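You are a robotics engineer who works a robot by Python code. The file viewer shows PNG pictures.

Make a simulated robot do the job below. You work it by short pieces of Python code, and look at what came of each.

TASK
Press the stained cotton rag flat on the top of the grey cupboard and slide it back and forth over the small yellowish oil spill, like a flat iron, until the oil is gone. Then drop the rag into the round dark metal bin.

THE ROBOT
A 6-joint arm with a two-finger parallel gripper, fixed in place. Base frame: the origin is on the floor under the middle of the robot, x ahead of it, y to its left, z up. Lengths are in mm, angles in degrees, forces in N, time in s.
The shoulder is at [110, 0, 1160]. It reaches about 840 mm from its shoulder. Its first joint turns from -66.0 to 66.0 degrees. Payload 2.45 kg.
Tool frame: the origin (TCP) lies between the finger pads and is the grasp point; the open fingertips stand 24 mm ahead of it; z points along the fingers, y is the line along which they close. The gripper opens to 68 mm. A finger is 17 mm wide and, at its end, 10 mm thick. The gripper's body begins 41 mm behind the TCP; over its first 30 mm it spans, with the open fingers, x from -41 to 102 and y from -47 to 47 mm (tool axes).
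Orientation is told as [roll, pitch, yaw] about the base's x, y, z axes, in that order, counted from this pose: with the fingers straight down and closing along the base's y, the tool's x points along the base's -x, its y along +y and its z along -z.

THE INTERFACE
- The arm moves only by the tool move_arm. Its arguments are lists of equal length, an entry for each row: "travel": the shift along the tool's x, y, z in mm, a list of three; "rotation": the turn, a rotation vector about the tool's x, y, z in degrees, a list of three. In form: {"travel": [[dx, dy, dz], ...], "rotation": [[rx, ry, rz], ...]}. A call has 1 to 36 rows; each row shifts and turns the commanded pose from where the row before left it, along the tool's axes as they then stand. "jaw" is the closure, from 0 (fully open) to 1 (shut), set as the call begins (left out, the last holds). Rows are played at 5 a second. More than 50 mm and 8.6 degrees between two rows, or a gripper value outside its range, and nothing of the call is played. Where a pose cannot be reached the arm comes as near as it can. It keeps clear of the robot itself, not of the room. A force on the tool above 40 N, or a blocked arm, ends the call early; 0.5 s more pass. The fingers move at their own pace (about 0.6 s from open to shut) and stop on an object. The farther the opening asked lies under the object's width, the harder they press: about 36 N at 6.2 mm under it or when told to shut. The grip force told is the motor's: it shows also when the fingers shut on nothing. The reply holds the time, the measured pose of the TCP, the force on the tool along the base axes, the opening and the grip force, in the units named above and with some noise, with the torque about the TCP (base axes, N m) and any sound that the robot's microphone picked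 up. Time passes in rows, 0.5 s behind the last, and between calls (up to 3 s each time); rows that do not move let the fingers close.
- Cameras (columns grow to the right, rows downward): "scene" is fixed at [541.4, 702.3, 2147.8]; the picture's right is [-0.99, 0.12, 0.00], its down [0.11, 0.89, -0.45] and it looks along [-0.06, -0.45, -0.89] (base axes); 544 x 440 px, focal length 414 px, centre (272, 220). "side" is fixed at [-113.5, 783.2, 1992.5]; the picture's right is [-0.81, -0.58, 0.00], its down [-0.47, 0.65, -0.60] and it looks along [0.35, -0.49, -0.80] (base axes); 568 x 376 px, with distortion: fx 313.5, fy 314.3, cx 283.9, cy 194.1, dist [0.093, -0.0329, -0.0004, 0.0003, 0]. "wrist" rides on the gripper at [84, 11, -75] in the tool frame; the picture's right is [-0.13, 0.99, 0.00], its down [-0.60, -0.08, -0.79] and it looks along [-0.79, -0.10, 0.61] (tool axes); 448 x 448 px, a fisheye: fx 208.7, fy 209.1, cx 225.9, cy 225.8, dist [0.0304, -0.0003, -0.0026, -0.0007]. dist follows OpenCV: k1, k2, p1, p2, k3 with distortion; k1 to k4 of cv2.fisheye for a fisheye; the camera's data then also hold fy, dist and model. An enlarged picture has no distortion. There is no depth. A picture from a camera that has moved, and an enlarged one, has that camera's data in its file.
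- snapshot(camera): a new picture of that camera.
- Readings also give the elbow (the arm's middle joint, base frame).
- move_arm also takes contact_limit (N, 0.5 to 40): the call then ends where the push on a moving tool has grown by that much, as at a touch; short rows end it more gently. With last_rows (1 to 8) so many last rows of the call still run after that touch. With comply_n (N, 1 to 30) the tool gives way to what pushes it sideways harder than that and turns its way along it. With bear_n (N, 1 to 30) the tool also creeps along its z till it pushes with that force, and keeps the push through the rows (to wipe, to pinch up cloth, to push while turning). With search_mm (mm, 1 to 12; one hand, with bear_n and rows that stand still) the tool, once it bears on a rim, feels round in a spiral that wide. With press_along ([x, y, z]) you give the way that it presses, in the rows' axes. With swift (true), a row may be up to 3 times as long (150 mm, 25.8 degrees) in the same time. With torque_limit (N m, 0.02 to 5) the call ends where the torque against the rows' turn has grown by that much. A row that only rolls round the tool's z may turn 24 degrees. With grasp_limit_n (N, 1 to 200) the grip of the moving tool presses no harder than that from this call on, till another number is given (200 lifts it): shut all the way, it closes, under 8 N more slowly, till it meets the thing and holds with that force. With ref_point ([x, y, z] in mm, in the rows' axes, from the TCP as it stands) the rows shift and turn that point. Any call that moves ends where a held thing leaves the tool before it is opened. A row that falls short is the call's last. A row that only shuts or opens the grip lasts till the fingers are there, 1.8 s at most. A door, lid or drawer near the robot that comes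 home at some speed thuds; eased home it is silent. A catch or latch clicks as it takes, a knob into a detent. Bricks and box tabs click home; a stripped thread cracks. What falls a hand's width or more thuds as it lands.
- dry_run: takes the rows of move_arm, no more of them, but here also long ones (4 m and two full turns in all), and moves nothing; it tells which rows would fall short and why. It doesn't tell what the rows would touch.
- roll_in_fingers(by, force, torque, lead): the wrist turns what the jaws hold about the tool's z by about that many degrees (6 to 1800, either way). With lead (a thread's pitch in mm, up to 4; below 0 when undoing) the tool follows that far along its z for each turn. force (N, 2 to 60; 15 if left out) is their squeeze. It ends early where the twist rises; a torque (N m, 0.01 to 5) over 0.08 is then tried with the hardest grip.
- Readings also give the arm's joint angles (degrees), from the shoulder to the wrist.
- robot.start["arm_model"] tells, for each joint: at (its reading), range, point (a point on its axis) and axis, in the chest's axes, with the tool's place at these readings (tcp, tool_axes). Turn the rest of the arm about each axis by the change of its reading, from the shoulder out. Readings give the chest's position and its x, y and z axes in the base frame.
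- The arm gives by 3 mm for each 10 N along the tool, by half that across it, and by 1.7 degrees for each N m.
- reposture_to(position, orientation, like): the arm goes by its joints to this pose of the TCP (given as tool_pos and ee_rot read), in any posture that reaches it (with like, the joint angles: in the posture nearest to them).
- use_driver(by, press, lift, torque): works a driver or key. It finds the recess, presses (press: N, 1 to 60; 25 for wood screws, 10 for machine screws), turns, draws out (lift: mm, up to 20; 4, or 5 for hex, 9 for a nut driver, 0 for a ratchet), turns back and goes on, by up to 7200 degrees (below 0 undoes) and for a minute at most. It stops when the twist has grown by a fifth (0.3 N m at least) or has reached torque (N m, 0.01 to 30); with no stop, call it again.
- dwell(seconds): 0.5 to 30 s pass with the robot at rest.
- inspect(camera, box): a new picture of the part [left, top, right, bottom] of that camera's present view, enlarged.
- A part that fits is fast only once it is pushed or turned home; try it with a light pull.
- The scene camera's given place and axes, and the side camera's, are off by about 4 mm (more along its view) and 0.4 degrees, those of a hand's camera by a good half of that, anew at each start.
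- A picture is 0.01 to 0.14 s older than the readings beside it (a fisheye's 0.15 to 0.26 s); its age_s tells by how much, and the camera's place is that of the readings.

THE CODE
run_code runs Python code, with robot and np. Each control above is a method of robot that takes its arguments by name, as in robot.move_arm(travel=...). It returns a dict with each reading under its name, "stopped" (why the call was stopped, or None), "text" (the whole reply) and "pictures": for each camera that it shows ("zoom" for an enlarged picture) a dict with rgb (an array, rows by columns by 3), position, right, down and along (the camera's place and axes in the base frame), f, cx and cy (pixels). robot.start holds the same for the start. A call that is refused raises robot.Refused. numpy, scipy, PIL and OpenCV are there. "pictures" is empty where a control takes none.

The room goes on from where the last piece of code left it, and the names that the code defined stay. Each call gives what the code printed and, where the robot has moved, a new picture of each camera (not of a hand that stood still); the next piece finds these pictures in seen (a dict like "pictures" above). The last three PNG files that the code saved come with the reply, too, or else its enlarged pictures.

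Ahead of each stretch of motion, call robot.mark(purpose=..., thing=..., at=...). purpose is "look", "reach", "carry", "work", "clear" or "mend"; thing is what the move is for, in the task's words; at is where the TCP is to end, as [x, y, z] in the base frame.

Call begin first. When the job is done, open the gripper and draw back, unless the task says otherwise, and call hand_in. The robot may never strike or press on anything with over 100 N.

Request:
begin()

```text
The code runs in /workdir/runs/start0.
t: 0.0
tool_pos: [431.6, -188.0, 1131.0]
ee_rot: [0.1, 0.0, 0.0]
wrist_force: [0.8, 0.7, -0.4]
moment: [0.0, -0.01, 0.0]
width: 68.2
finger_force: 0.0
joint angles: [30.3, 7.3, 0.0, 115.6, 0.0, 57.0, -30.3]
elbow: [168.7, -35.3, 1473.3]
chest position: [109.3, -0.4, 1159.7]
chest axes: [[1.0, 0.0, 0.0], [0.0, 1.0, 0.0], [0.0, 0.0, 1.0]]
at 0 s; pictures: scene, wrist, side
```

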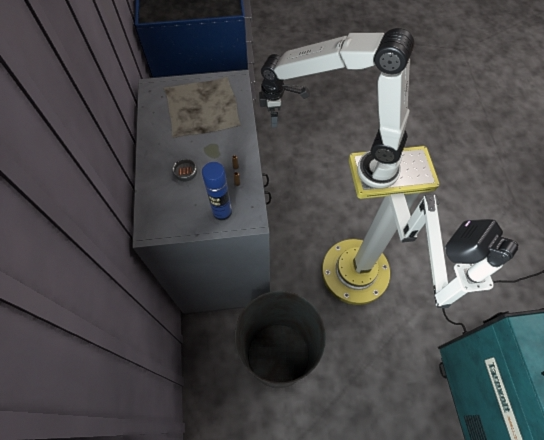

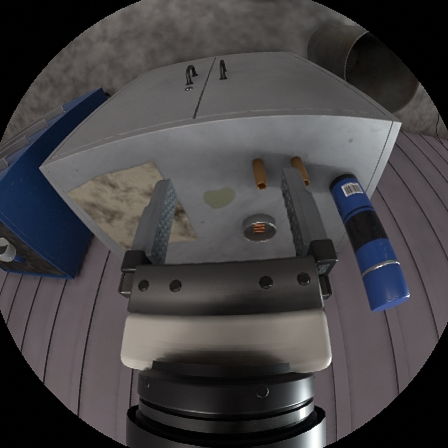

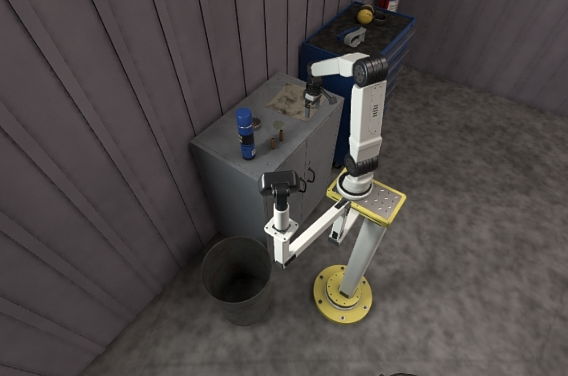

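```python
from PIL import Image
print(robot.start.keys())
for k,v in robot.start.items():
    if k not in('pictures',): print(k, v)
for k,v in robot.start['pictures'].items():
    print(k,{a:b for a,b in v.items() if a!='rgb'})
z1=robot.inspect(camera='scene',box=[125,60,285,250])
z2=robot.inspect(camera='side',box=[185,65,355,205])
z3=robot.inspect(camera='wrist',box=[40,110,400,300])
for z in (z1,z2,z3):
    print(z['text']); print({a:(b if a!='rgb' else b.shape) for a,b in z['pictures']['zoom'].items()})
```

```text
dict_keys(['stopped', 'text', 't', 'tool_pos', 'ee_rot', 'wrist_force', 'moment', 'width', 'finger_force', 'joint angles', 'elbow', 'chest position', 'chest axes', 'pictures', 'arm_model'])
stopped None
text t: 0.0
tool_pos: [431.6, -188.0, 1131.0]
ee_rot: [0.1, 0.0, 0.0]
wrist_force: [0.8, 0.7, -0.4]
moment: [0.0, -0.01, 0.0]
width: 68.2
finger_force: 0.0
joint angles: [30.3, 7.3, 0.0, 115.6, 0.0, 57.0, -30.3]
elbow: [168.7, -35.3, 1473.3]
chest position: [109.3, -0.4, 1159.7]
chest axes: [[1.0, 0.0, 0.0], [0.0, 1.0, 0.0], [0.0, 0.0, 1.0]]
t 0.0
tool_pos [431.6, -188.0, 1131.0]
ee_rot [0.1, 0.0, 0.0]
wrist_force [0.8, 0.7, -0.4]
moment [0.0, -0.01, 0.0]
width 68.2
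finger_force 0.0
joint angles [30.3, 7.3, 0.0, 115.6, 0.0, 57.0, -30.3]
elbow [168.7, -35.3, 1473.3]
chest position [109.3, -0.4, 1159.7]
chest axes [[1.0, 0.0, 0.0], [0.0, 1.0, 0.0], [0.0, 0.0, 1.0]]
arm_model {'at': [30.32, 7.32, 0.0, 115.6, 0.0, 57.01, -30.29], 'range': [[-64.0, 64.0], [-18.0, 155.0], [0.0, 0.0], [2.0, 147.0], [-164.0, 164.0], [-115.0, 115.0], [-172.0, 172.0]], 'point': [[0.0, 0.0, -118.0], [0.0, 0.0, 0.0], [10.5, -6.1, 94.3], [59.4, -34.7, 310.6], [152.4, -89.1, 274.9], [321.5, -188.0, 148.1], [321.6, -188.1, 82.1]], 'axis': [[0.0, 0.0, -1.0], [0.5048, 0.8632, 0.0], [0.0, 0.0, 0.0], [0.5048, 0.8632, 0.0], [0.7246, -0.4238, -0.5435], [0.5048, 0.8632, 0.0], [0.001, -0.0006, -1.0]], 'slides': [False, False, False, False, False, False, False], 'tcp': [321.7, -188.1, -28.9], 'tool_axes': [[-1.0, 0.0005, -0.001], [0.0005, 1.0, -0.0006], [0.001, -0.0006, -1.0]]}
scene {'position': array([ 541.4,  702.3, 2147.8]), 'right': array([-0.9926,  0.1218,  0.    ]), 'down': array([ 0.1086,  0.8851, -0.4526]), 'along': array([-0.0551, -0.4492, -0.8917]), 'f': 413.6, 'cx': 272.0, 'cy': 220.0, 'age_s': 0.111}
wrist {'position': array([ 345. , -174.6, 1204.5]), 'right': array([ 0.1287,  0.9917, -0.0013]), 'down': array([ 0.6028, -0.0772,  0.7942]), 'along': array([ 0.7874, -0.1029, -0.6077]), 'f': 208.7, 'cx': 225.9, 'cy': 225.8, 'fy': 209.1, 'dist': array([ 0.0304, -0.0003, -0.0026, -0.0007]), 'model': 'fisheye', 'age_s': 0.182}
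side {'position': array([-113.5,  783.2, 1992.5]), 'right': array([-0.813 , -0.5822,  0.    ]), 'down': array([-0.4662,  0.651 , -0.599 ]), 'along': array([ 0.3488, -0.487 , -0.8007]), 'f': 313.5, 'cx': 283.9, 'cy': 194.1, 'fy': 314.3, 'dist': array([ 0.093 , -0.0329, -0.0004,  0.0003,  0.    ]), 'model': 'radial', 'age_s': 0.114}
2.32 times; it has an f, cx and cy of its own
{'position': array([ 541.4,  702.3, 2147.8]), 'right': array([-0.9926,  0.1218,  0.    ]), 'down': array([ 0.1086,  0.8851, -0.4526]), 'along': array([-0.0551, -0.4492, -0.8917]), 'f': 957.8, 'cx': 427.2, 'cy': 370.5, 'age_s': 0.111, 'rgb': (440, 544, 3)}
2.73 times; it has an f, cx and cy of its own
{'position': array([-113.5,  783.2, 1992.5]), 'right': array([-0.813 , -0.5822,  0.    ]), 'down': array([-0.4662,  0.651 , -0.599 ]), 'along': array([ 0.3488, -0.487 , -0.8007]), 'f': 857.0, 'cx': 321.2, 'cy': 346.8, 'age_s': 0.114, 'rgb': (377, 568, 3)}
0.82 times; it has an f, cx and cy of its own
{'position': array([ 345. , -174.6, 1204.5]), 'right': array([ 0.1287,  0.9917, -0.0013]), 'down': array([ 0.6028, -0.0772,  0.7942]), 'along': array([ 0.7874, -0.1029, -0.6077]), 'f': 171.2, 'cx': 236.9, 'cy': 254.5, 'age_s': 0.182, 'rgb': (448, 448, 3)}
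at 0 s; pictures: 002_zoom.png, 003_zoom.png, 004_zoom.png
```

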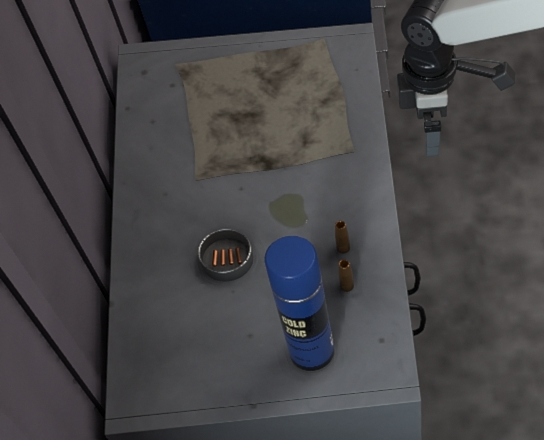

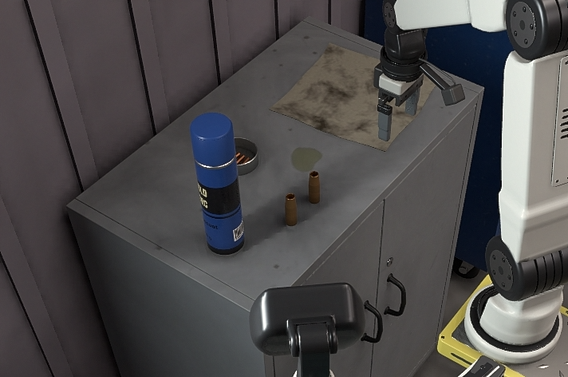

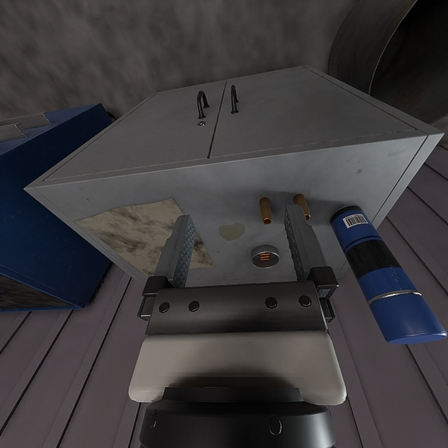

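```python
import cv2
def cam(p): return p
def ray(c,u,v):
    fy=c.get('fy',c['f'])
    K=np.array([[c['f'],0,c['cx']],[0,fy,c['cy']],[0,0,1.]])
    pt=np.array([[[u,v]]],float)
    if c.get('model')=='fisheye':
        x,y=cv2.fisheye.undistortPoints(pt,K,np.array(c['dist']))[0,0]
    elif c.get('model')=='radial':
        x,y=cv2.undistortPoints(pt,K,np.array(c['dist']))[0,0]
    else:
        x,y=(u-c['cx'])/c['f'],(v-c['cy'])/fy
    d=x*np.array(c['right'])+y*np.array(c['down'])+np.array(c['along'])
    return np.array(c['position']),d/np.linalg.norm(d)
def onz(c,u,v,z):
    p,d=ray(c,u,v); return p+d*(z-p[2])/d[2]
def tri(*obs):
    A=np.zeros((3,3));b=np.zeros(3);rs=[]
    for c,u,v in obs:
        p,d=ray(c,u,v);M=np.eye(3)-np.outer(d,d);A+=M;b+=M@p;rs.append((p,M))
    X=np.linalg.solve(A,b)
    return X.round(1),[round(float(np.linalg.norm(M@(X-p))),1) for p,M in rs]
def proj(c,P):
    P=np.atleast_2d(P).astype(float)-np.array(c['position'])
    Q=np.stack([P@c['right'],P@c['down'],P@c['along']],1)
    fy=c.get('fy',c['f'])
    if c.get('model')=='fisheye':
        r=np.hypot(Q[:,0],Q[:,1]);th=np.arctan2(r,Q[:,2]);k=c['dist']
        td=th*(1+k[0]*th**2+k[1]*th**4+k[2]*th**6+k[3]*th**8)
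        x=Q[:,0]/r*td;y=Q[:,1]/r*td
    else:
        x=Q[:,0]/Q[:,2];y=Q[:,1]/Q[:,2]
        if c.get('model')=='radial':
            k=c['dist'];r2=x*x+y*y;s=1+k[0]*r2+k[1]*r2*r2
            x,y=x*s+2*k[2]*x*y+k[3]*(r2+2*x*x),y*s+k[2]*(r2+2*y*y)+2*k[3]*x*y
    return np.stack([c['f']*x+c['cx'],fy*y+c['cy']],1)
def save(c,name,s=2):
    im=Image.fromarray(c['rgb']); im.resize((im.width*s,im.height*s),Image.BICUBIC).save(name)
S1=robot.inspect(camera='scene',box=[155,75,265,195])['pictures']['zoom']
D1=robot.inspect(camera='side',box=[228,75,335,165])['pictures']['zoom']
W1=robot.inspect(camera='wrist',box=[150,130,330,260])['pictures']['zoom']
save(S1,'a.png');save(D1,'b.png');save(W1,'c.png')
```

```text
at 0 s; pictures: a.png, b.png, c.png
```

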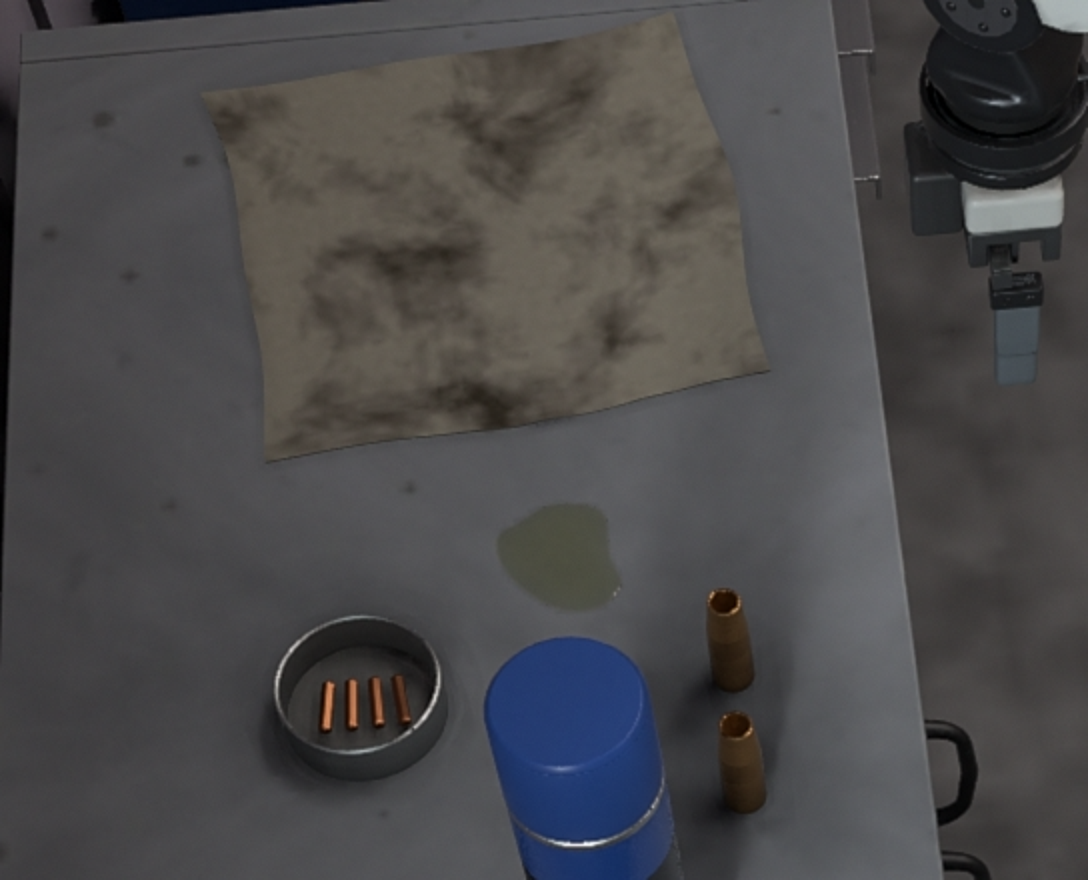

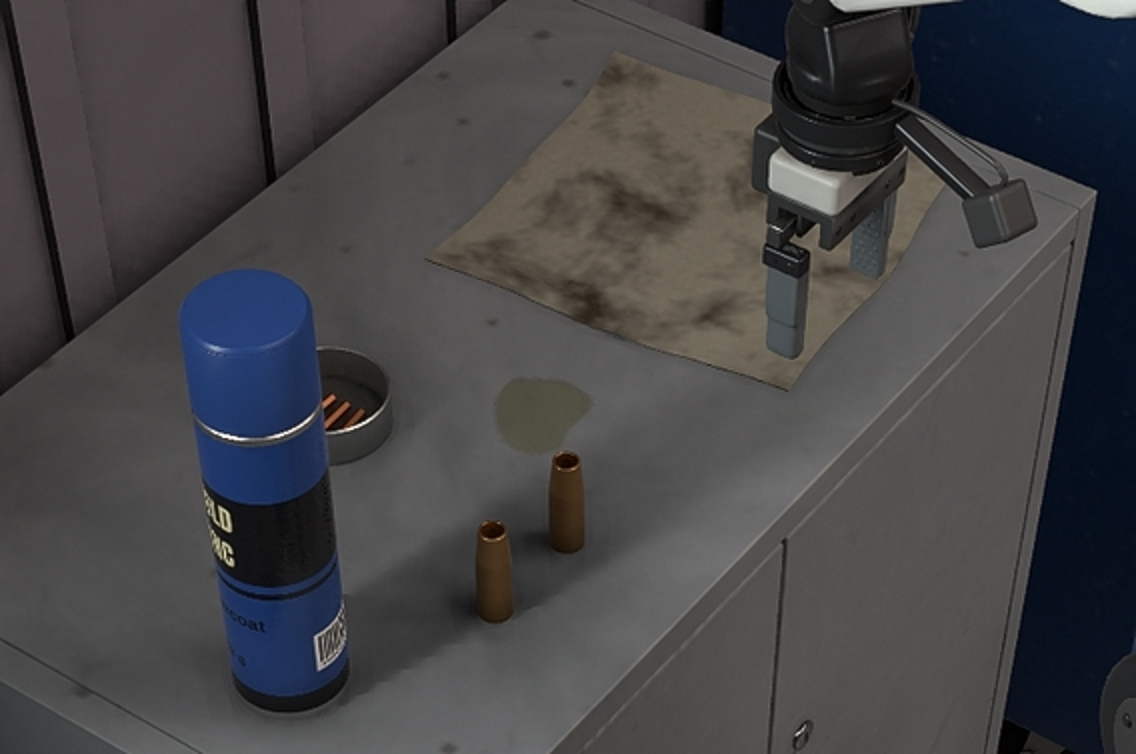

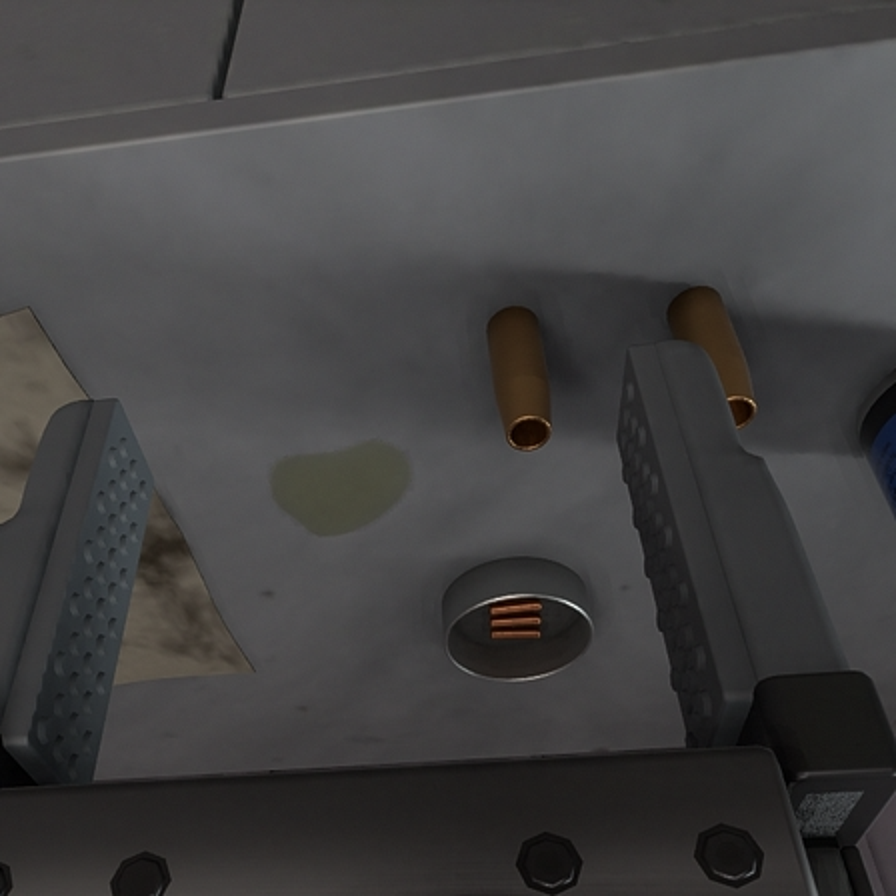

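```python
def h(u,v): return ((u+.5)/2-.5,(v+.5)/2-.5)
def T(s=None,d=None,w=None):
    o=[]
    if s:o.append((S1,*h(*s)))
    if d:o.append((D1,*h(*d)))
    if w:o.append((W1,*h(*w)))
    return tri(*o)
print('rag c1',T((266,462),(426,260),(255,672)))
print('rag c2',T((769,371),(791,389),(29,307)))
print('rag c3',T((201,94),(615,52)))
print('dot',T((408,488),(491,322),(267,594)))
print('noz1 top',T((724,600),(567,461),(529,432)))
print('noz2 top',T((736,724),(492,530),(735,411)))
print('can top',T((567,700),(246,305)))
print('spill',T((560,555),(540,412),(340,487)))
print('dish rim',T((358,686),None,(519,637)))
S2=robot.inspect(camera='scene',box=[215,270,345,400])['pictures']['zoom']
D2=robot.inspect(camera='side',box=[180,220,300,335])['pictures']['zoom']
save(S2,'a.png');save(D2,'b.png')
```

```text
rag c1 (array([ 793.6, -305.8,  902.2]), [6.4, 2.7, 3.7])
rag c2 (array([ 532.8, -333.2,  904.4]), [5.2, 1.3, 3.9])
rag c3 (array([ 827.9, -567.5,  900.4]), [4.6, 4.6])
dot (array([ 722.8, -282.3,  900.4]), [6.0, 2.7, 3.8])
noz1 top (array([ 566.6, -148.8,  963.8]), [5.2, 2.9, 3.1])
noz2 top (array([566.7, -78.8, 963.8]), [5.0, 3.0, 3.4])
can top (array([ 628.2,   29.6, 1160.3]), [2.3, 2.3])
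spill (array([ 647.3, -230.6,  901.2]), [6.1, 2.2, 4.3])
dish rim (array([ 745.6, -149.2,  925.6]), [4.3, 4.3])
at 0 s; pictures: a.png, b.png
```

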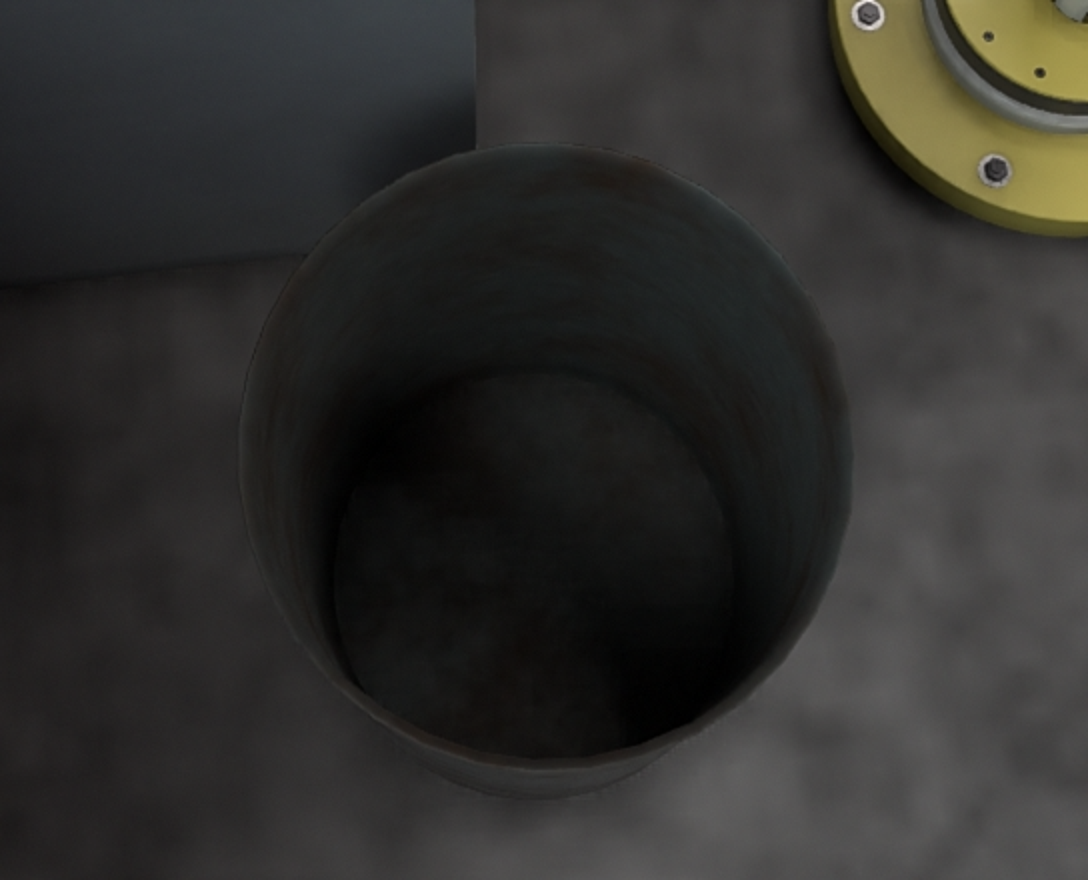

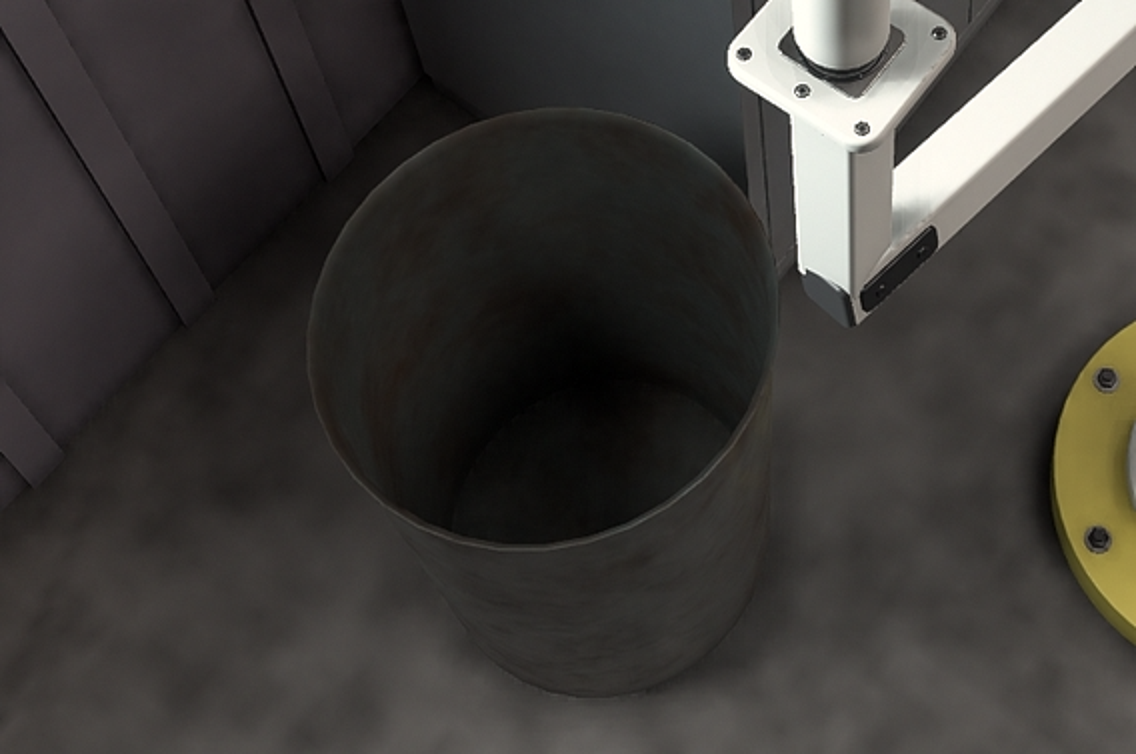

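```python
def circ(P):
    A=np.c_[2*P[:,:2],np.ones(len(P))];b=(P[:,:2]**2).sum(1)
    s=np.linalg.lstsq(A,b,rcond=None)[0];return s[:2].round(1),round(np.sqrt(s[2]+s[0]**2+s[1]**2),1)
rs=[(540,143),(240,455),(853,455),(555,768),(330,228),(770,240),(320,668),(780,660)]
rd=[(560,108),(307,350),(779,290),(515,550),(380,185),(720,170),(380,500),(715,470)]
for z in (450,500,550,600,650):
    print(z,circ(np.array([onz(S2,*h(*p),z) for p in rs])),circ(np.array([onz(D2,*h(*p),z) for p in rd])))
Z=901
for n,c,pts in [('ragS',S1,[(266,462),(769,371),(675,13),(201,94)]),('ragD',D1,[(426,260),(791,389),(615,52)]),('ragW',W1,[(255,672),(29,307)]),
  ('spillS',S1,[(498,548),(570,502),(605,510),(621,585),(580,610),(525,588)]),
  ('spillD',D1,[(495,410),(515,378),(592,402),(540,453)]),
  ('spillW',W1,[(272,480),(380,440),(412,470),(325,536)]),
  ('edgeS',S1,[(832,0),(940,860),(22,32),(2,600)]),('edgeD',D1,[(1096,190),(560,735),(515,0)])]:
    print(n,[onz(c,*h(*p),Z)[:2].round().tolist() for p in pts])
print('dish',circ(np.array([onz(S1,*h(*p),926) for p in [(275,690),(360,616),(443,685),(360,755)]])))
print('dishW',circ(np.array([onz(W1,*h(*p),926) for p in [(443,640),(520,594),(595,630),(520,681)]])))
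print('can',circ(np.array([onz(S1,*h(*p),1155) for p in [(485,705),(570,637),(650,700),(565,772)]])))
sc=robot.start['pictures']['scene']
print([onz(sc,*p,Z).round() for p in [(133,246),(269,233),(248,70),(139,79)]])
```

```text
450 (array([466.9, 366.8]), np.float64(183.2)) (array([481.3, 373.9]), np.float64(183.7))
500 (array([469.1, 376.7]), np.float64(177.8)) (array([462. , 387.2]), np.float64(177.7))
550 (array([471.3, 386.6]), np.float64(172.4)) (array([442.8, 400.4]), np.float64(171.8))
600 (array([473.5, 396.4]), np.float64(167.0)) (array([423.5, 413.7]), np.float64(165.8))
650 (array([475.7, 406.3]), np.float64(161.6)) (array([404.2, 427. ]), np.float64(159.9))
ragS [[795.0, -315.0], [534.0, -343.0], [564.0, -602.0], [827.0, -573.0]]
ragD [[793.0, -303.0], [534.0, -335.0], [826.0, -560.0]]
ragW [[791.0, -302.0], [532.0, -331.0]]
spillS [[680.0, -246.0], [642.0, -271.0], [625.0, -263.0], [620.0, -216.0], [641.0, -203.0], [668.0, -220.0]]
spillD [[671.0, -213.0], [678.0, -244.0], [627.0, -254.0], [625.0, -198.0]]
spillW [[635.0, -258.0], [617.0, -205.0], [637.0, -193.0], [676.0, -240.0]]
edgeS [[476.0, -601.0], [479.0, -38.0], [926.0, -632.0], [927.0, -245.0]]
edgeD [[478.0, -618.0], [481.0, -20.0], [920.0, -570.0]]
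dish (array([ 747.3, -154.4]), np.float64(40.4))
dishW (array([ 742.8, -146.9]), np.float64(39.8))
can (array([628.2,  25. ]), np.float64(31.8))
[array([928., 114., 901.]), array([480., 121., 901.]), array([ 478., -630.,  901.]), array([ 925., -634.,  901.])]
at 0 s; pictures: none, as the robot has not moved
```

```python
from scipy.spatial.transform import Rotation as Rot, Slerp
from scipy.interpolate import CubicSpline, PchipInterpolator
R0=np.diag([-1.,1,-1])
def RM(rpy): return Rot.from_euler('xyz',rpy,degrees=True).as_matrix()@R0
def rows(p0,r0,poses):
    p=np.array(p0,float);R=RM(r0);tr=[];ro=[]
    for q,r in poses:
        q=np.array(q,float);Rn=RM(r)
        tr.append((R.T@(q-p)).round(3).tolist());ro.append(Rot.from_matrix(R.T@Rn).as_rotvec(degrees=True).round(3).tolist())
        p,R=q,Rn
    return dict(travel=tr,rotation=ro)
def bez(P,n,r0,r1,ease=True):
    P=np.array(P,float);m=len(P)-1
    from math import comb
    t=np.linspace(0,1,400)
    C=sum(comb(m,i)*((1-t)**(m-i)*t**i)[:,None]*P[i] for i in range(m+1))
    s=np.r_[0,np.cumsum(np.linalg.norm(np.diff(C,axis=0),axis=1))];s/=s[-1]
    u=np.arange(1,n+1)/n
    if ease:u=0.35*u+0.65*(0.5-0.5*np.cos(np.pi*u))
    return [(np.array([np.interp(a,s,C[:,k]) for k in range(3)]),np.array(r0,float)*(1-a)+np.array(r1,float)*a) for a in u]
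def show(r):
    print(r['text'])
last=robot.start
p0,r0=last['tool_pos'],last['ee_rot']
chk=[((578,-368,950),(0,0,-38)),((578,-368,926),(0,0,-38)),((650,-290,926),(0,0,-75)),((668,-268,926),(0,0,-85)),((660,-195,926),(0,0,-85)),((625,-195,926),(0,0,-85)),((640,-310,926),(0,0,-85)),((600,-350,1260),(0,0,-85)),((400,-200,1280),(0,0,-70)),((400,100,1280),(0,0,-30)),((468,382,1150),(0,0,0)),((468,382,780),(0,0,0))]
print(robot.dry_run(**rows(p0,r0,chk))['text'])
sd=robot.start['pictures']['side']
print('head cam',tri((sc,474,238),(sd,278,182)))
```

```text
every row is in reach
head cam (array([ 143.8,  443.1, 1468.8]), [2.3, 2.3])
at 0 s; pictures: scene, wrist, side
```

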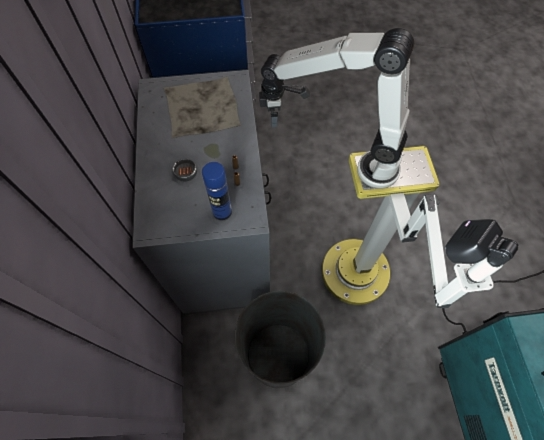

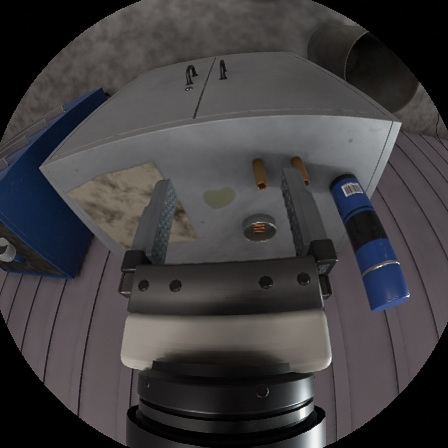

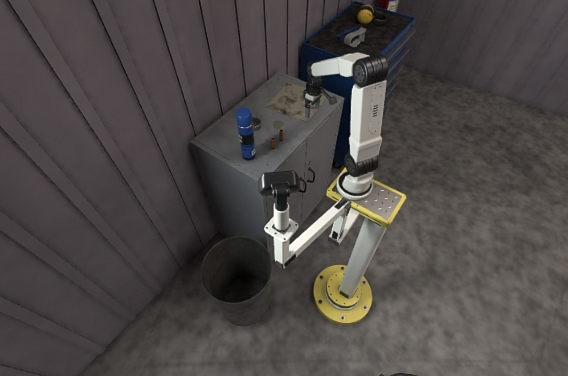

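```python
robot.mark(purpose='reach',thing='stained cotton rag',at=[578,-368,926])
path=bez([p0,(560,-345,1100),(578,-368,1030),(578,-368,945)],13,r0,(0,0,-38))
last=robot.move_arm(**rows(p0,r0,path),jaw=0.56);show(last)
W2=robot.snapshot(camera='wrist')['pictures']['wrist']
save(W2,'a.png')
```

```text
t: 3.0
tool_pos: [576.4, -368.5, 945.6]
ee_rot: [0.0, 0.1, -37.8]
wrist_force: [0.4, 0.7, -0.5]
moment: [0.02, -0.05, -0.02]
width: 29.7
finger_force: 0.0
joint angles: [38.3, 61.3, 0.0, 61.9, 0.0, 56.8, -0.5]
elbow: [338.6, -184.4, 1288.6]
joints allow a turn about the tool's z of: [170.0, -170.0]
chest position: [109.3, -0.4, 1159.7]
chest axes: [[1.0, 0.0, 0.0], [0.0, 1.0, 0.0], [0.0, 0.0, 1.0]]
at 3 s; pictures: scene, wrist, side, a.png
```

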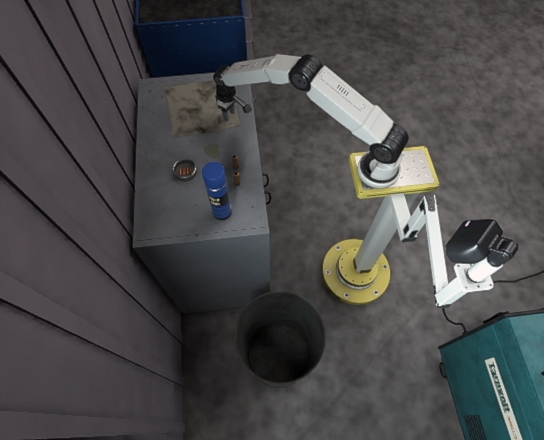

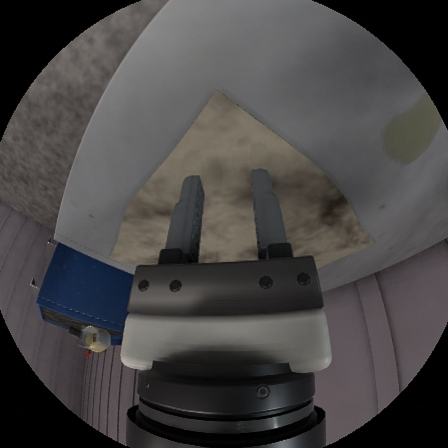

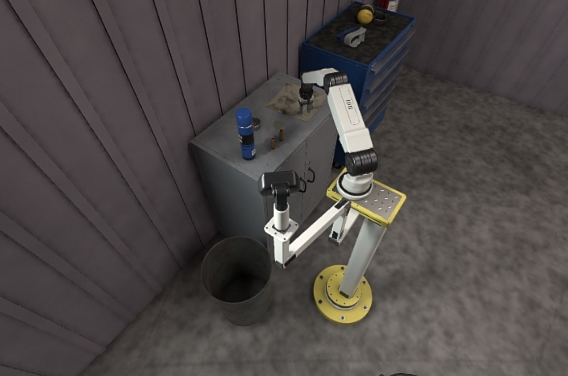

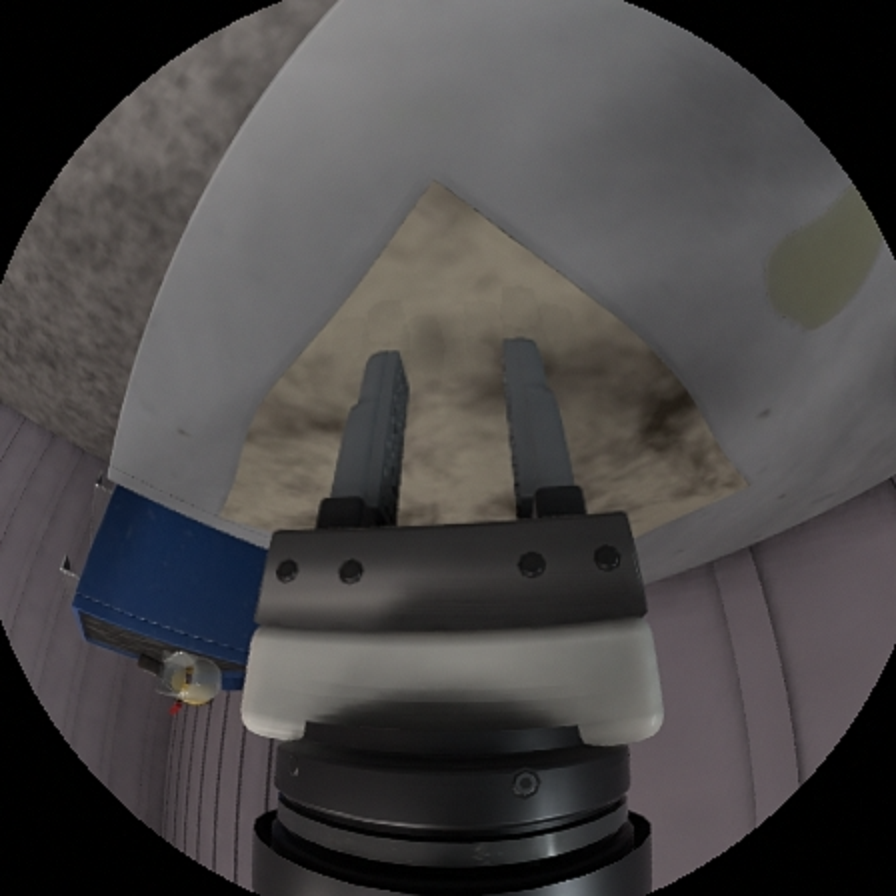

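```python
print(W2['position'])
print('c2',tri((W1,*h(29,307)),(W2,*h(433,180))), onz(W2,*h(433,180),902))
print('c1',tri((W1,*h(255,672)),(W2,*h(749,485))))
print('dot',tri((W1,*h(267,594)),(W2,*h(765,413))))
def topview(c,x0=440,x1=860,y0=-520,y1=-80,z=901,s=2):
    xs=np.arange(x1,x0,-1/s);ys=np.arange(y0,y1,1/s)
    X,Y=np.meshgrid(xs,ys)
    uv=proj(c,np.c_[X.ravel(),Y.ravel(),np.full(X.size,z)]).astype(np.float32)
    im=cv2.remap(c['rgb'],uv[:,0].reshape(X.shape),uv[:,1].reshape(X.shape),cv2.INTER_CUBIC)
    im=np.ascontiguousarray(im)
    for x in range(int(np.ceil(x0/50))*50,x1,50):
        u=int((x1-x)*s);cv2.putText(im,str(x),(u-14,12),0,0.4,(255,255,0))
        for y in range(int(np.ceil(y0/50))*50,y1,50):
            v=int((y-y0)*s);cv2.drawMarker(im,(u,v),(255,255,0),0,5);cv2.putText(im,str(y),(0,v+4),0,0.4,(255,255,0))
    return im
Image.fromarray(topview(W2)).save('a.png')
Image.fromarray(topview(W1)).save('b.png')
```

```text
[ 515.3 -305.9 1019.3]
c2 (array([ 536. , -334.2,  894.9]), [0.2, 0.2]) [ 534.73688785 -332.74503152  902.        ]
c1 (array([ 810.9, -307.9,  887.6]), [0.2, 0.2])
dot (array([ 730.9, -282.2,  889.6]), [0.6, 0.6])
at 3 s; pictures: a.png, b.png
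```

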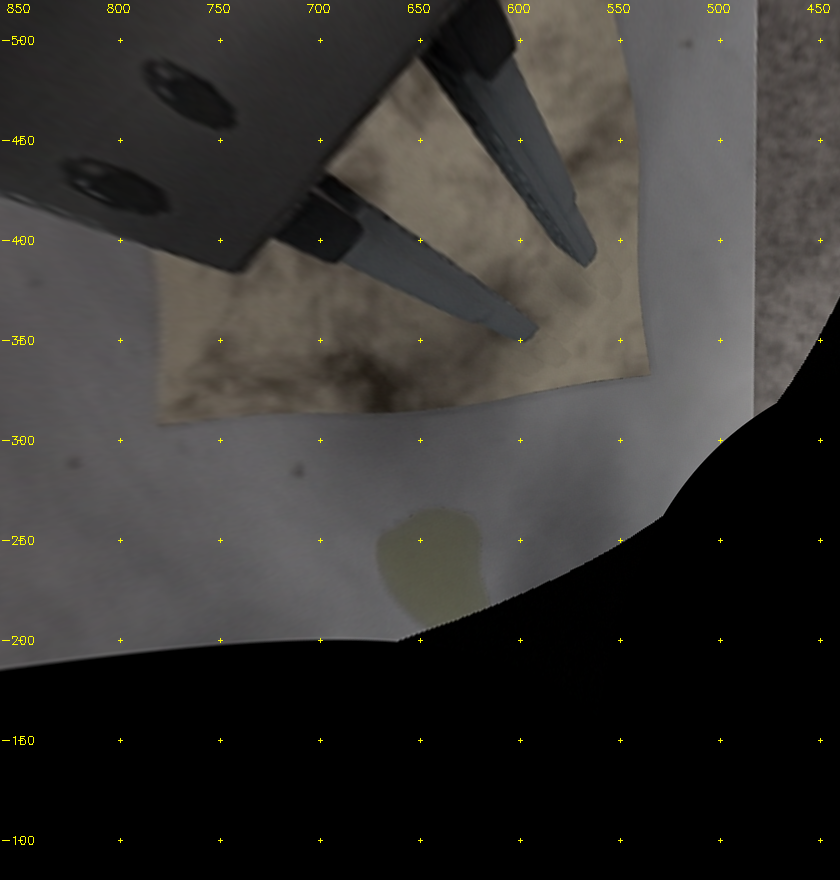

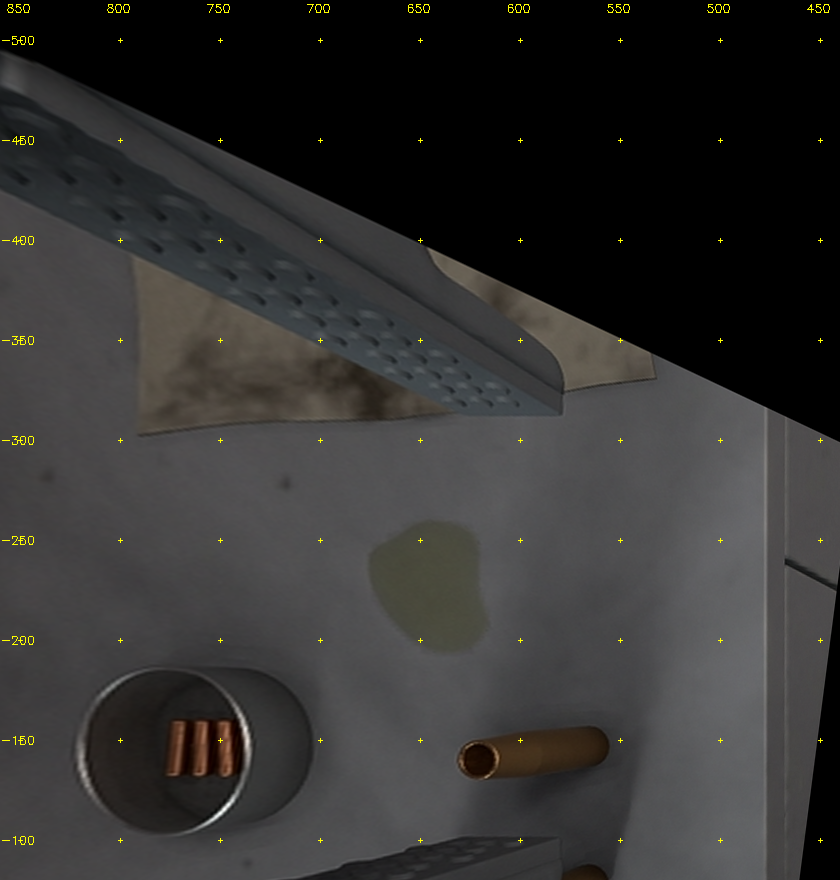

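```python
p0,r0=last['tool_pos'],last['ee_rot']
path=[((578,-369,z),(0,0,-38)) for z in (940,935,930,927,924,921,918,915,912)]
last=robot.move_arm(**rows(p0,r0,path),contact_limit=4);show(last)
```

```text
t: 4.9
tool_pos: [581.0, -369.8, 925.6]
ee_rot: [0.1, 0.0, -38.4]
wrist_force: [0.6, -0.4, 1.6]
moment: [0.0, 0.01, 0.0]
width: 29.7
finger_force: 0.0
joint angles: [38.2, 64.4, 0.0, 59.7, 0.0, 55.9, 0.1]
elbow: [342.6, -183.9, 1271.8]
joints allow a turn about the tool's z of: [170.0, -170.0]
chest position: [109.3, -0.4, 1159.7]
chest axes: [[1.0, 0.0, 0.0], [0.0, 1.0, 0.0], [0.0, 0.0, 1.0]]
stopped in row 7: the force on the tool changed by as much as was asked; the commanded pose now lies on the row's line, as far along as the tool got
at 5 s; pictures: scene, wrist, side
```

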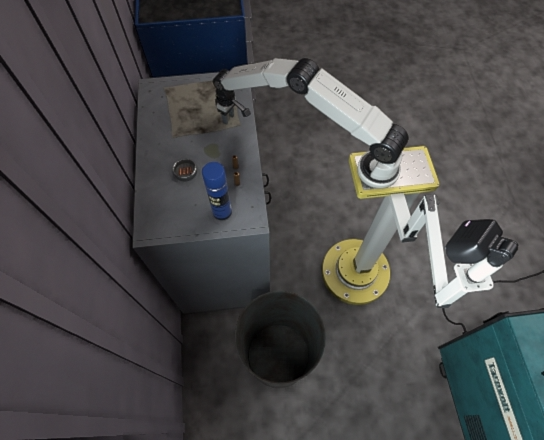

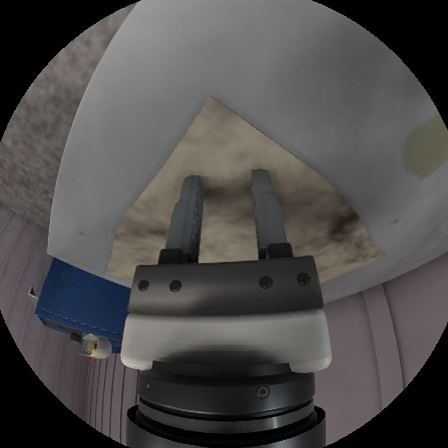

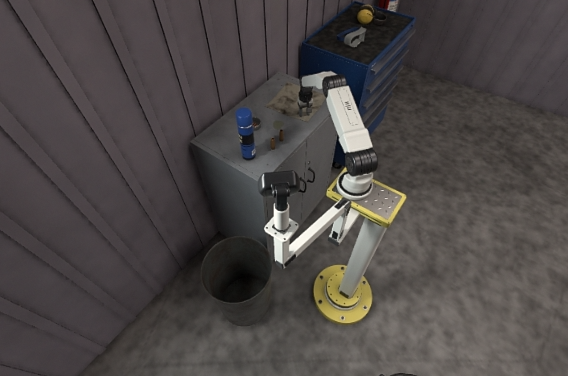

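```python
robot.mark(purpose='work',thing='stained cotton rag, slid over the oil spill',at=[647,-268,925])
Zc=925.6
p0,r0=(580,-369.5,Zc),(0,0,-38.2)
path=[(p0,r0)]*2+bez([p0,(640,-350,Zc),(647,-310,Zc),(647,-268,Zc)],14,r0,(0,0,-85))
last=robot.move_arm(**rows(p0,r0,path),bear_n=8);show(last)
W3=robot.snapshot(camera='wrist')['pictures']['wrist']
S3=robot.inspect(camera='scene',box=[155,75,275,195])['pictures']['zoom']
D3=robot.inspect(camera='side',box=[228,75,335,165])['pictures']['zoom']
Image.fromarray(topview(W3,z=900)).save('a.png');save(S3,'b.png');save(D3,'c.png')
```

```text
t: 8.6
tool_pos: [646.2, -270.5, 924.7]
ee_rot: [0.3, -0.4, -84.7]
wrist_force: [0.9, -1.9, 8.9]
moment: [-0.02, 0.16, 0.04]
width: 29.7
finger_force: 0.1
joint angles: [26.7, 64.6, 0.0, 59.3, -0.2, 55.6, 58.3]
elbow: [376.0, -136.6, 1270.0]
joints allow a turn about the tool's z of: [110.0, -230.0]
chest position: [109.2, -0.4, 1159.7]
chest axes: [[1.0, 0.0, 0.0001], [0.0, 1.0, 0.0], [-0.0001, 0.0, 1.0]]
at 9 s; pictures: scene, wrist, side, a.png, b.png, c.png
```

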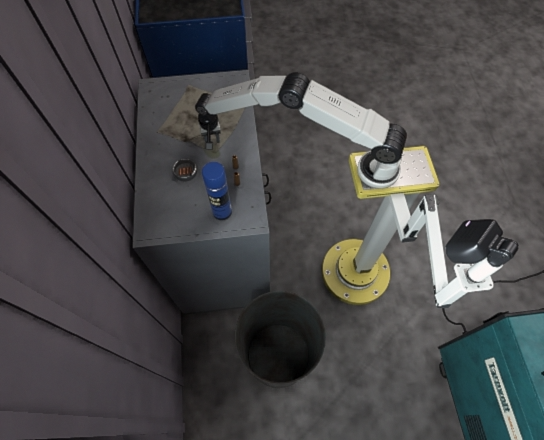

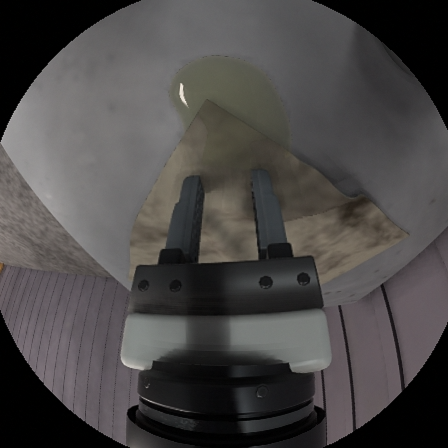

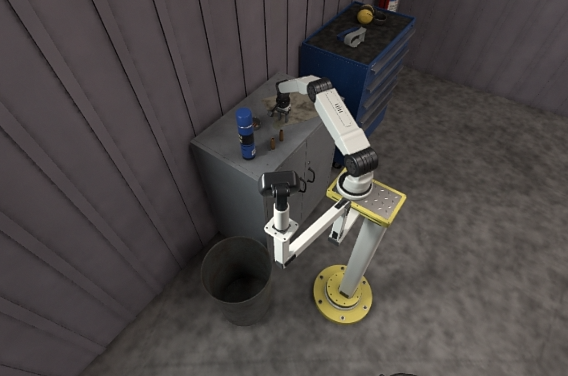

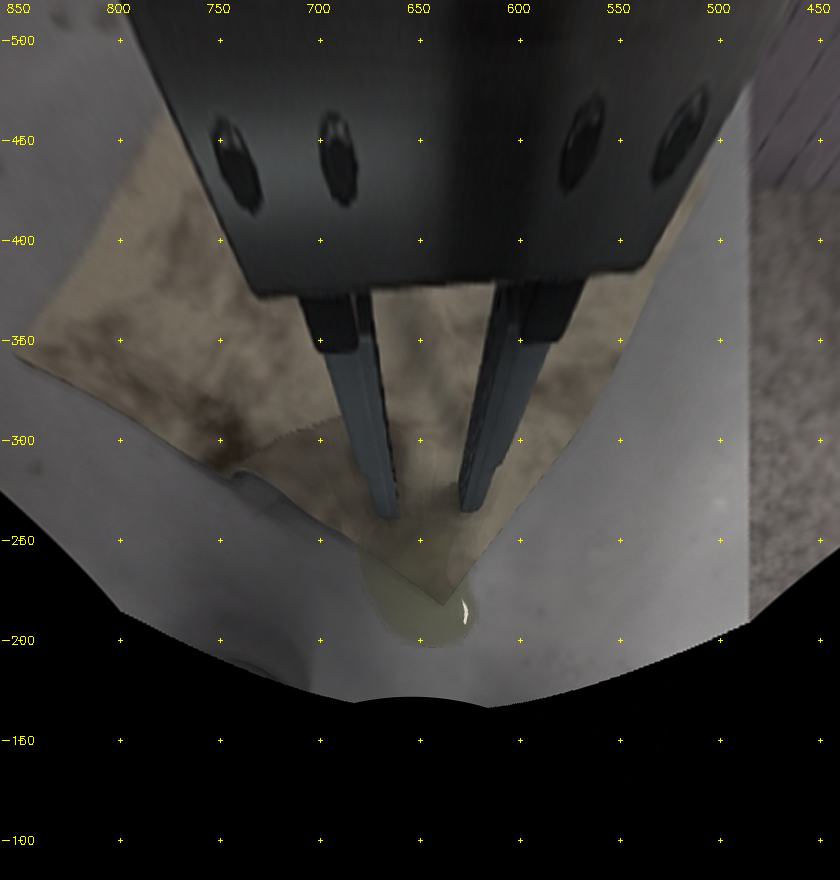

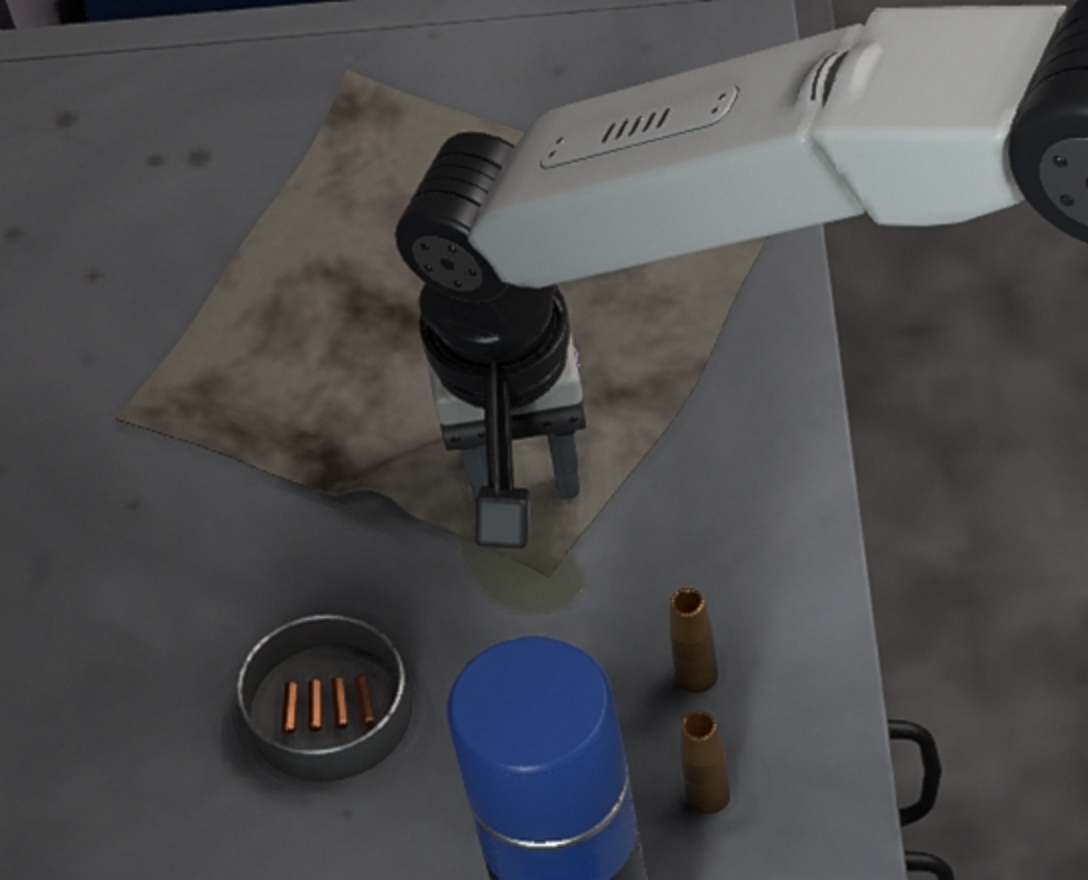

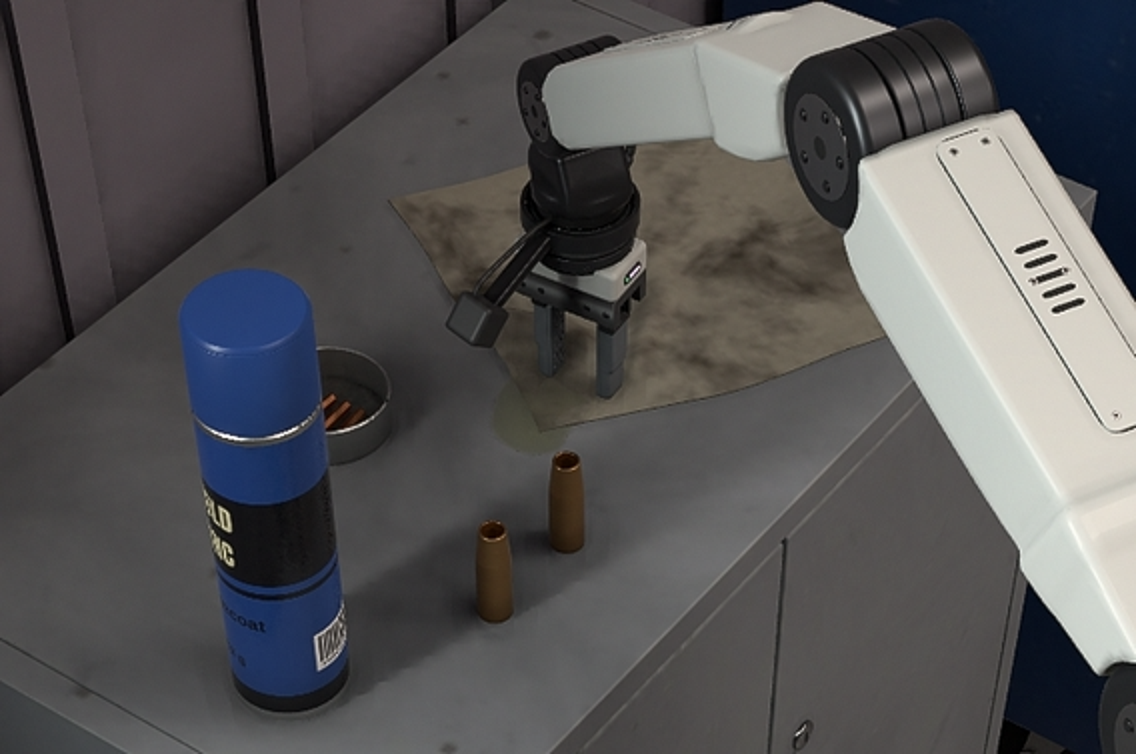

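```python
def strokes(p0,ends,n=6,yaw=-85):
    out=[];a=np.array(p0,float)
    for e in ends:
        b=np.array([e[0],e[1],p0[2]],float)
        for i in range(1,n+1):
            u=0.5-0.5*np.cos(np.pi*i/n);out.append((a+(b-a)*u,(0,0,yaw)))
        a=b
    return out
robot.mark(purpose='work',thing='stained cotton rag, back and forth over the oil spill',at=[655,-275,925])
p0,r0=(647,-268.5,Zc),(0,0,-85)
path=strokes(p0,[(645,-202),(636,-268),(632,-200),(648,-268),(658,-205),(657,-275)])
last=robot.move_arm(**rows(p0,r0,path),bear_n=8);show(last)
def look():
    global Wn,Sn,Dn
    Wn=robot.snapshot(camera='wrist')['pictures']['wrist']
    Sn=robot.inspect(camera='scene',box=[155,75,275,195])['pictures']['zoom']
    Dn=robot.inspect(camera='side',box=[228,75,335,165])['pictures']['zoom']
    Image.fromarray(topview(Wn,z=900)).save('a.png');save(Sn,'b.png');save(Dn,'c.png')
look()
```

```text
t: 16.1
tool_pos: [657.3, -273.2, 925.7]
ee_rot: [0.4, 0.0, -84.9]
wrist_force: [-0.4, 2.4, 6.3]
moment: [0.07, 0.12, -0.05]
width: 29.7
finger_force: 0.1
joint angles: [26.6, 67.1, 0.0, 54.3, 0.2, 58.3, 58.2]
elbow: [379.7, -135.1, 1258.5]
joints allow a turn about the tool's z of: [110.0, -230.0]
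chest position: [109.2, -0.3, 1159.7]
chest axes: [[1.0, 0.0, 0.0001], [0.0, 1.0, -0.0001], [-0.0001, 0.0001, 1.0]]
at 16 s; pictures: scene, wrist, side, a.png, b.png, c.png
```

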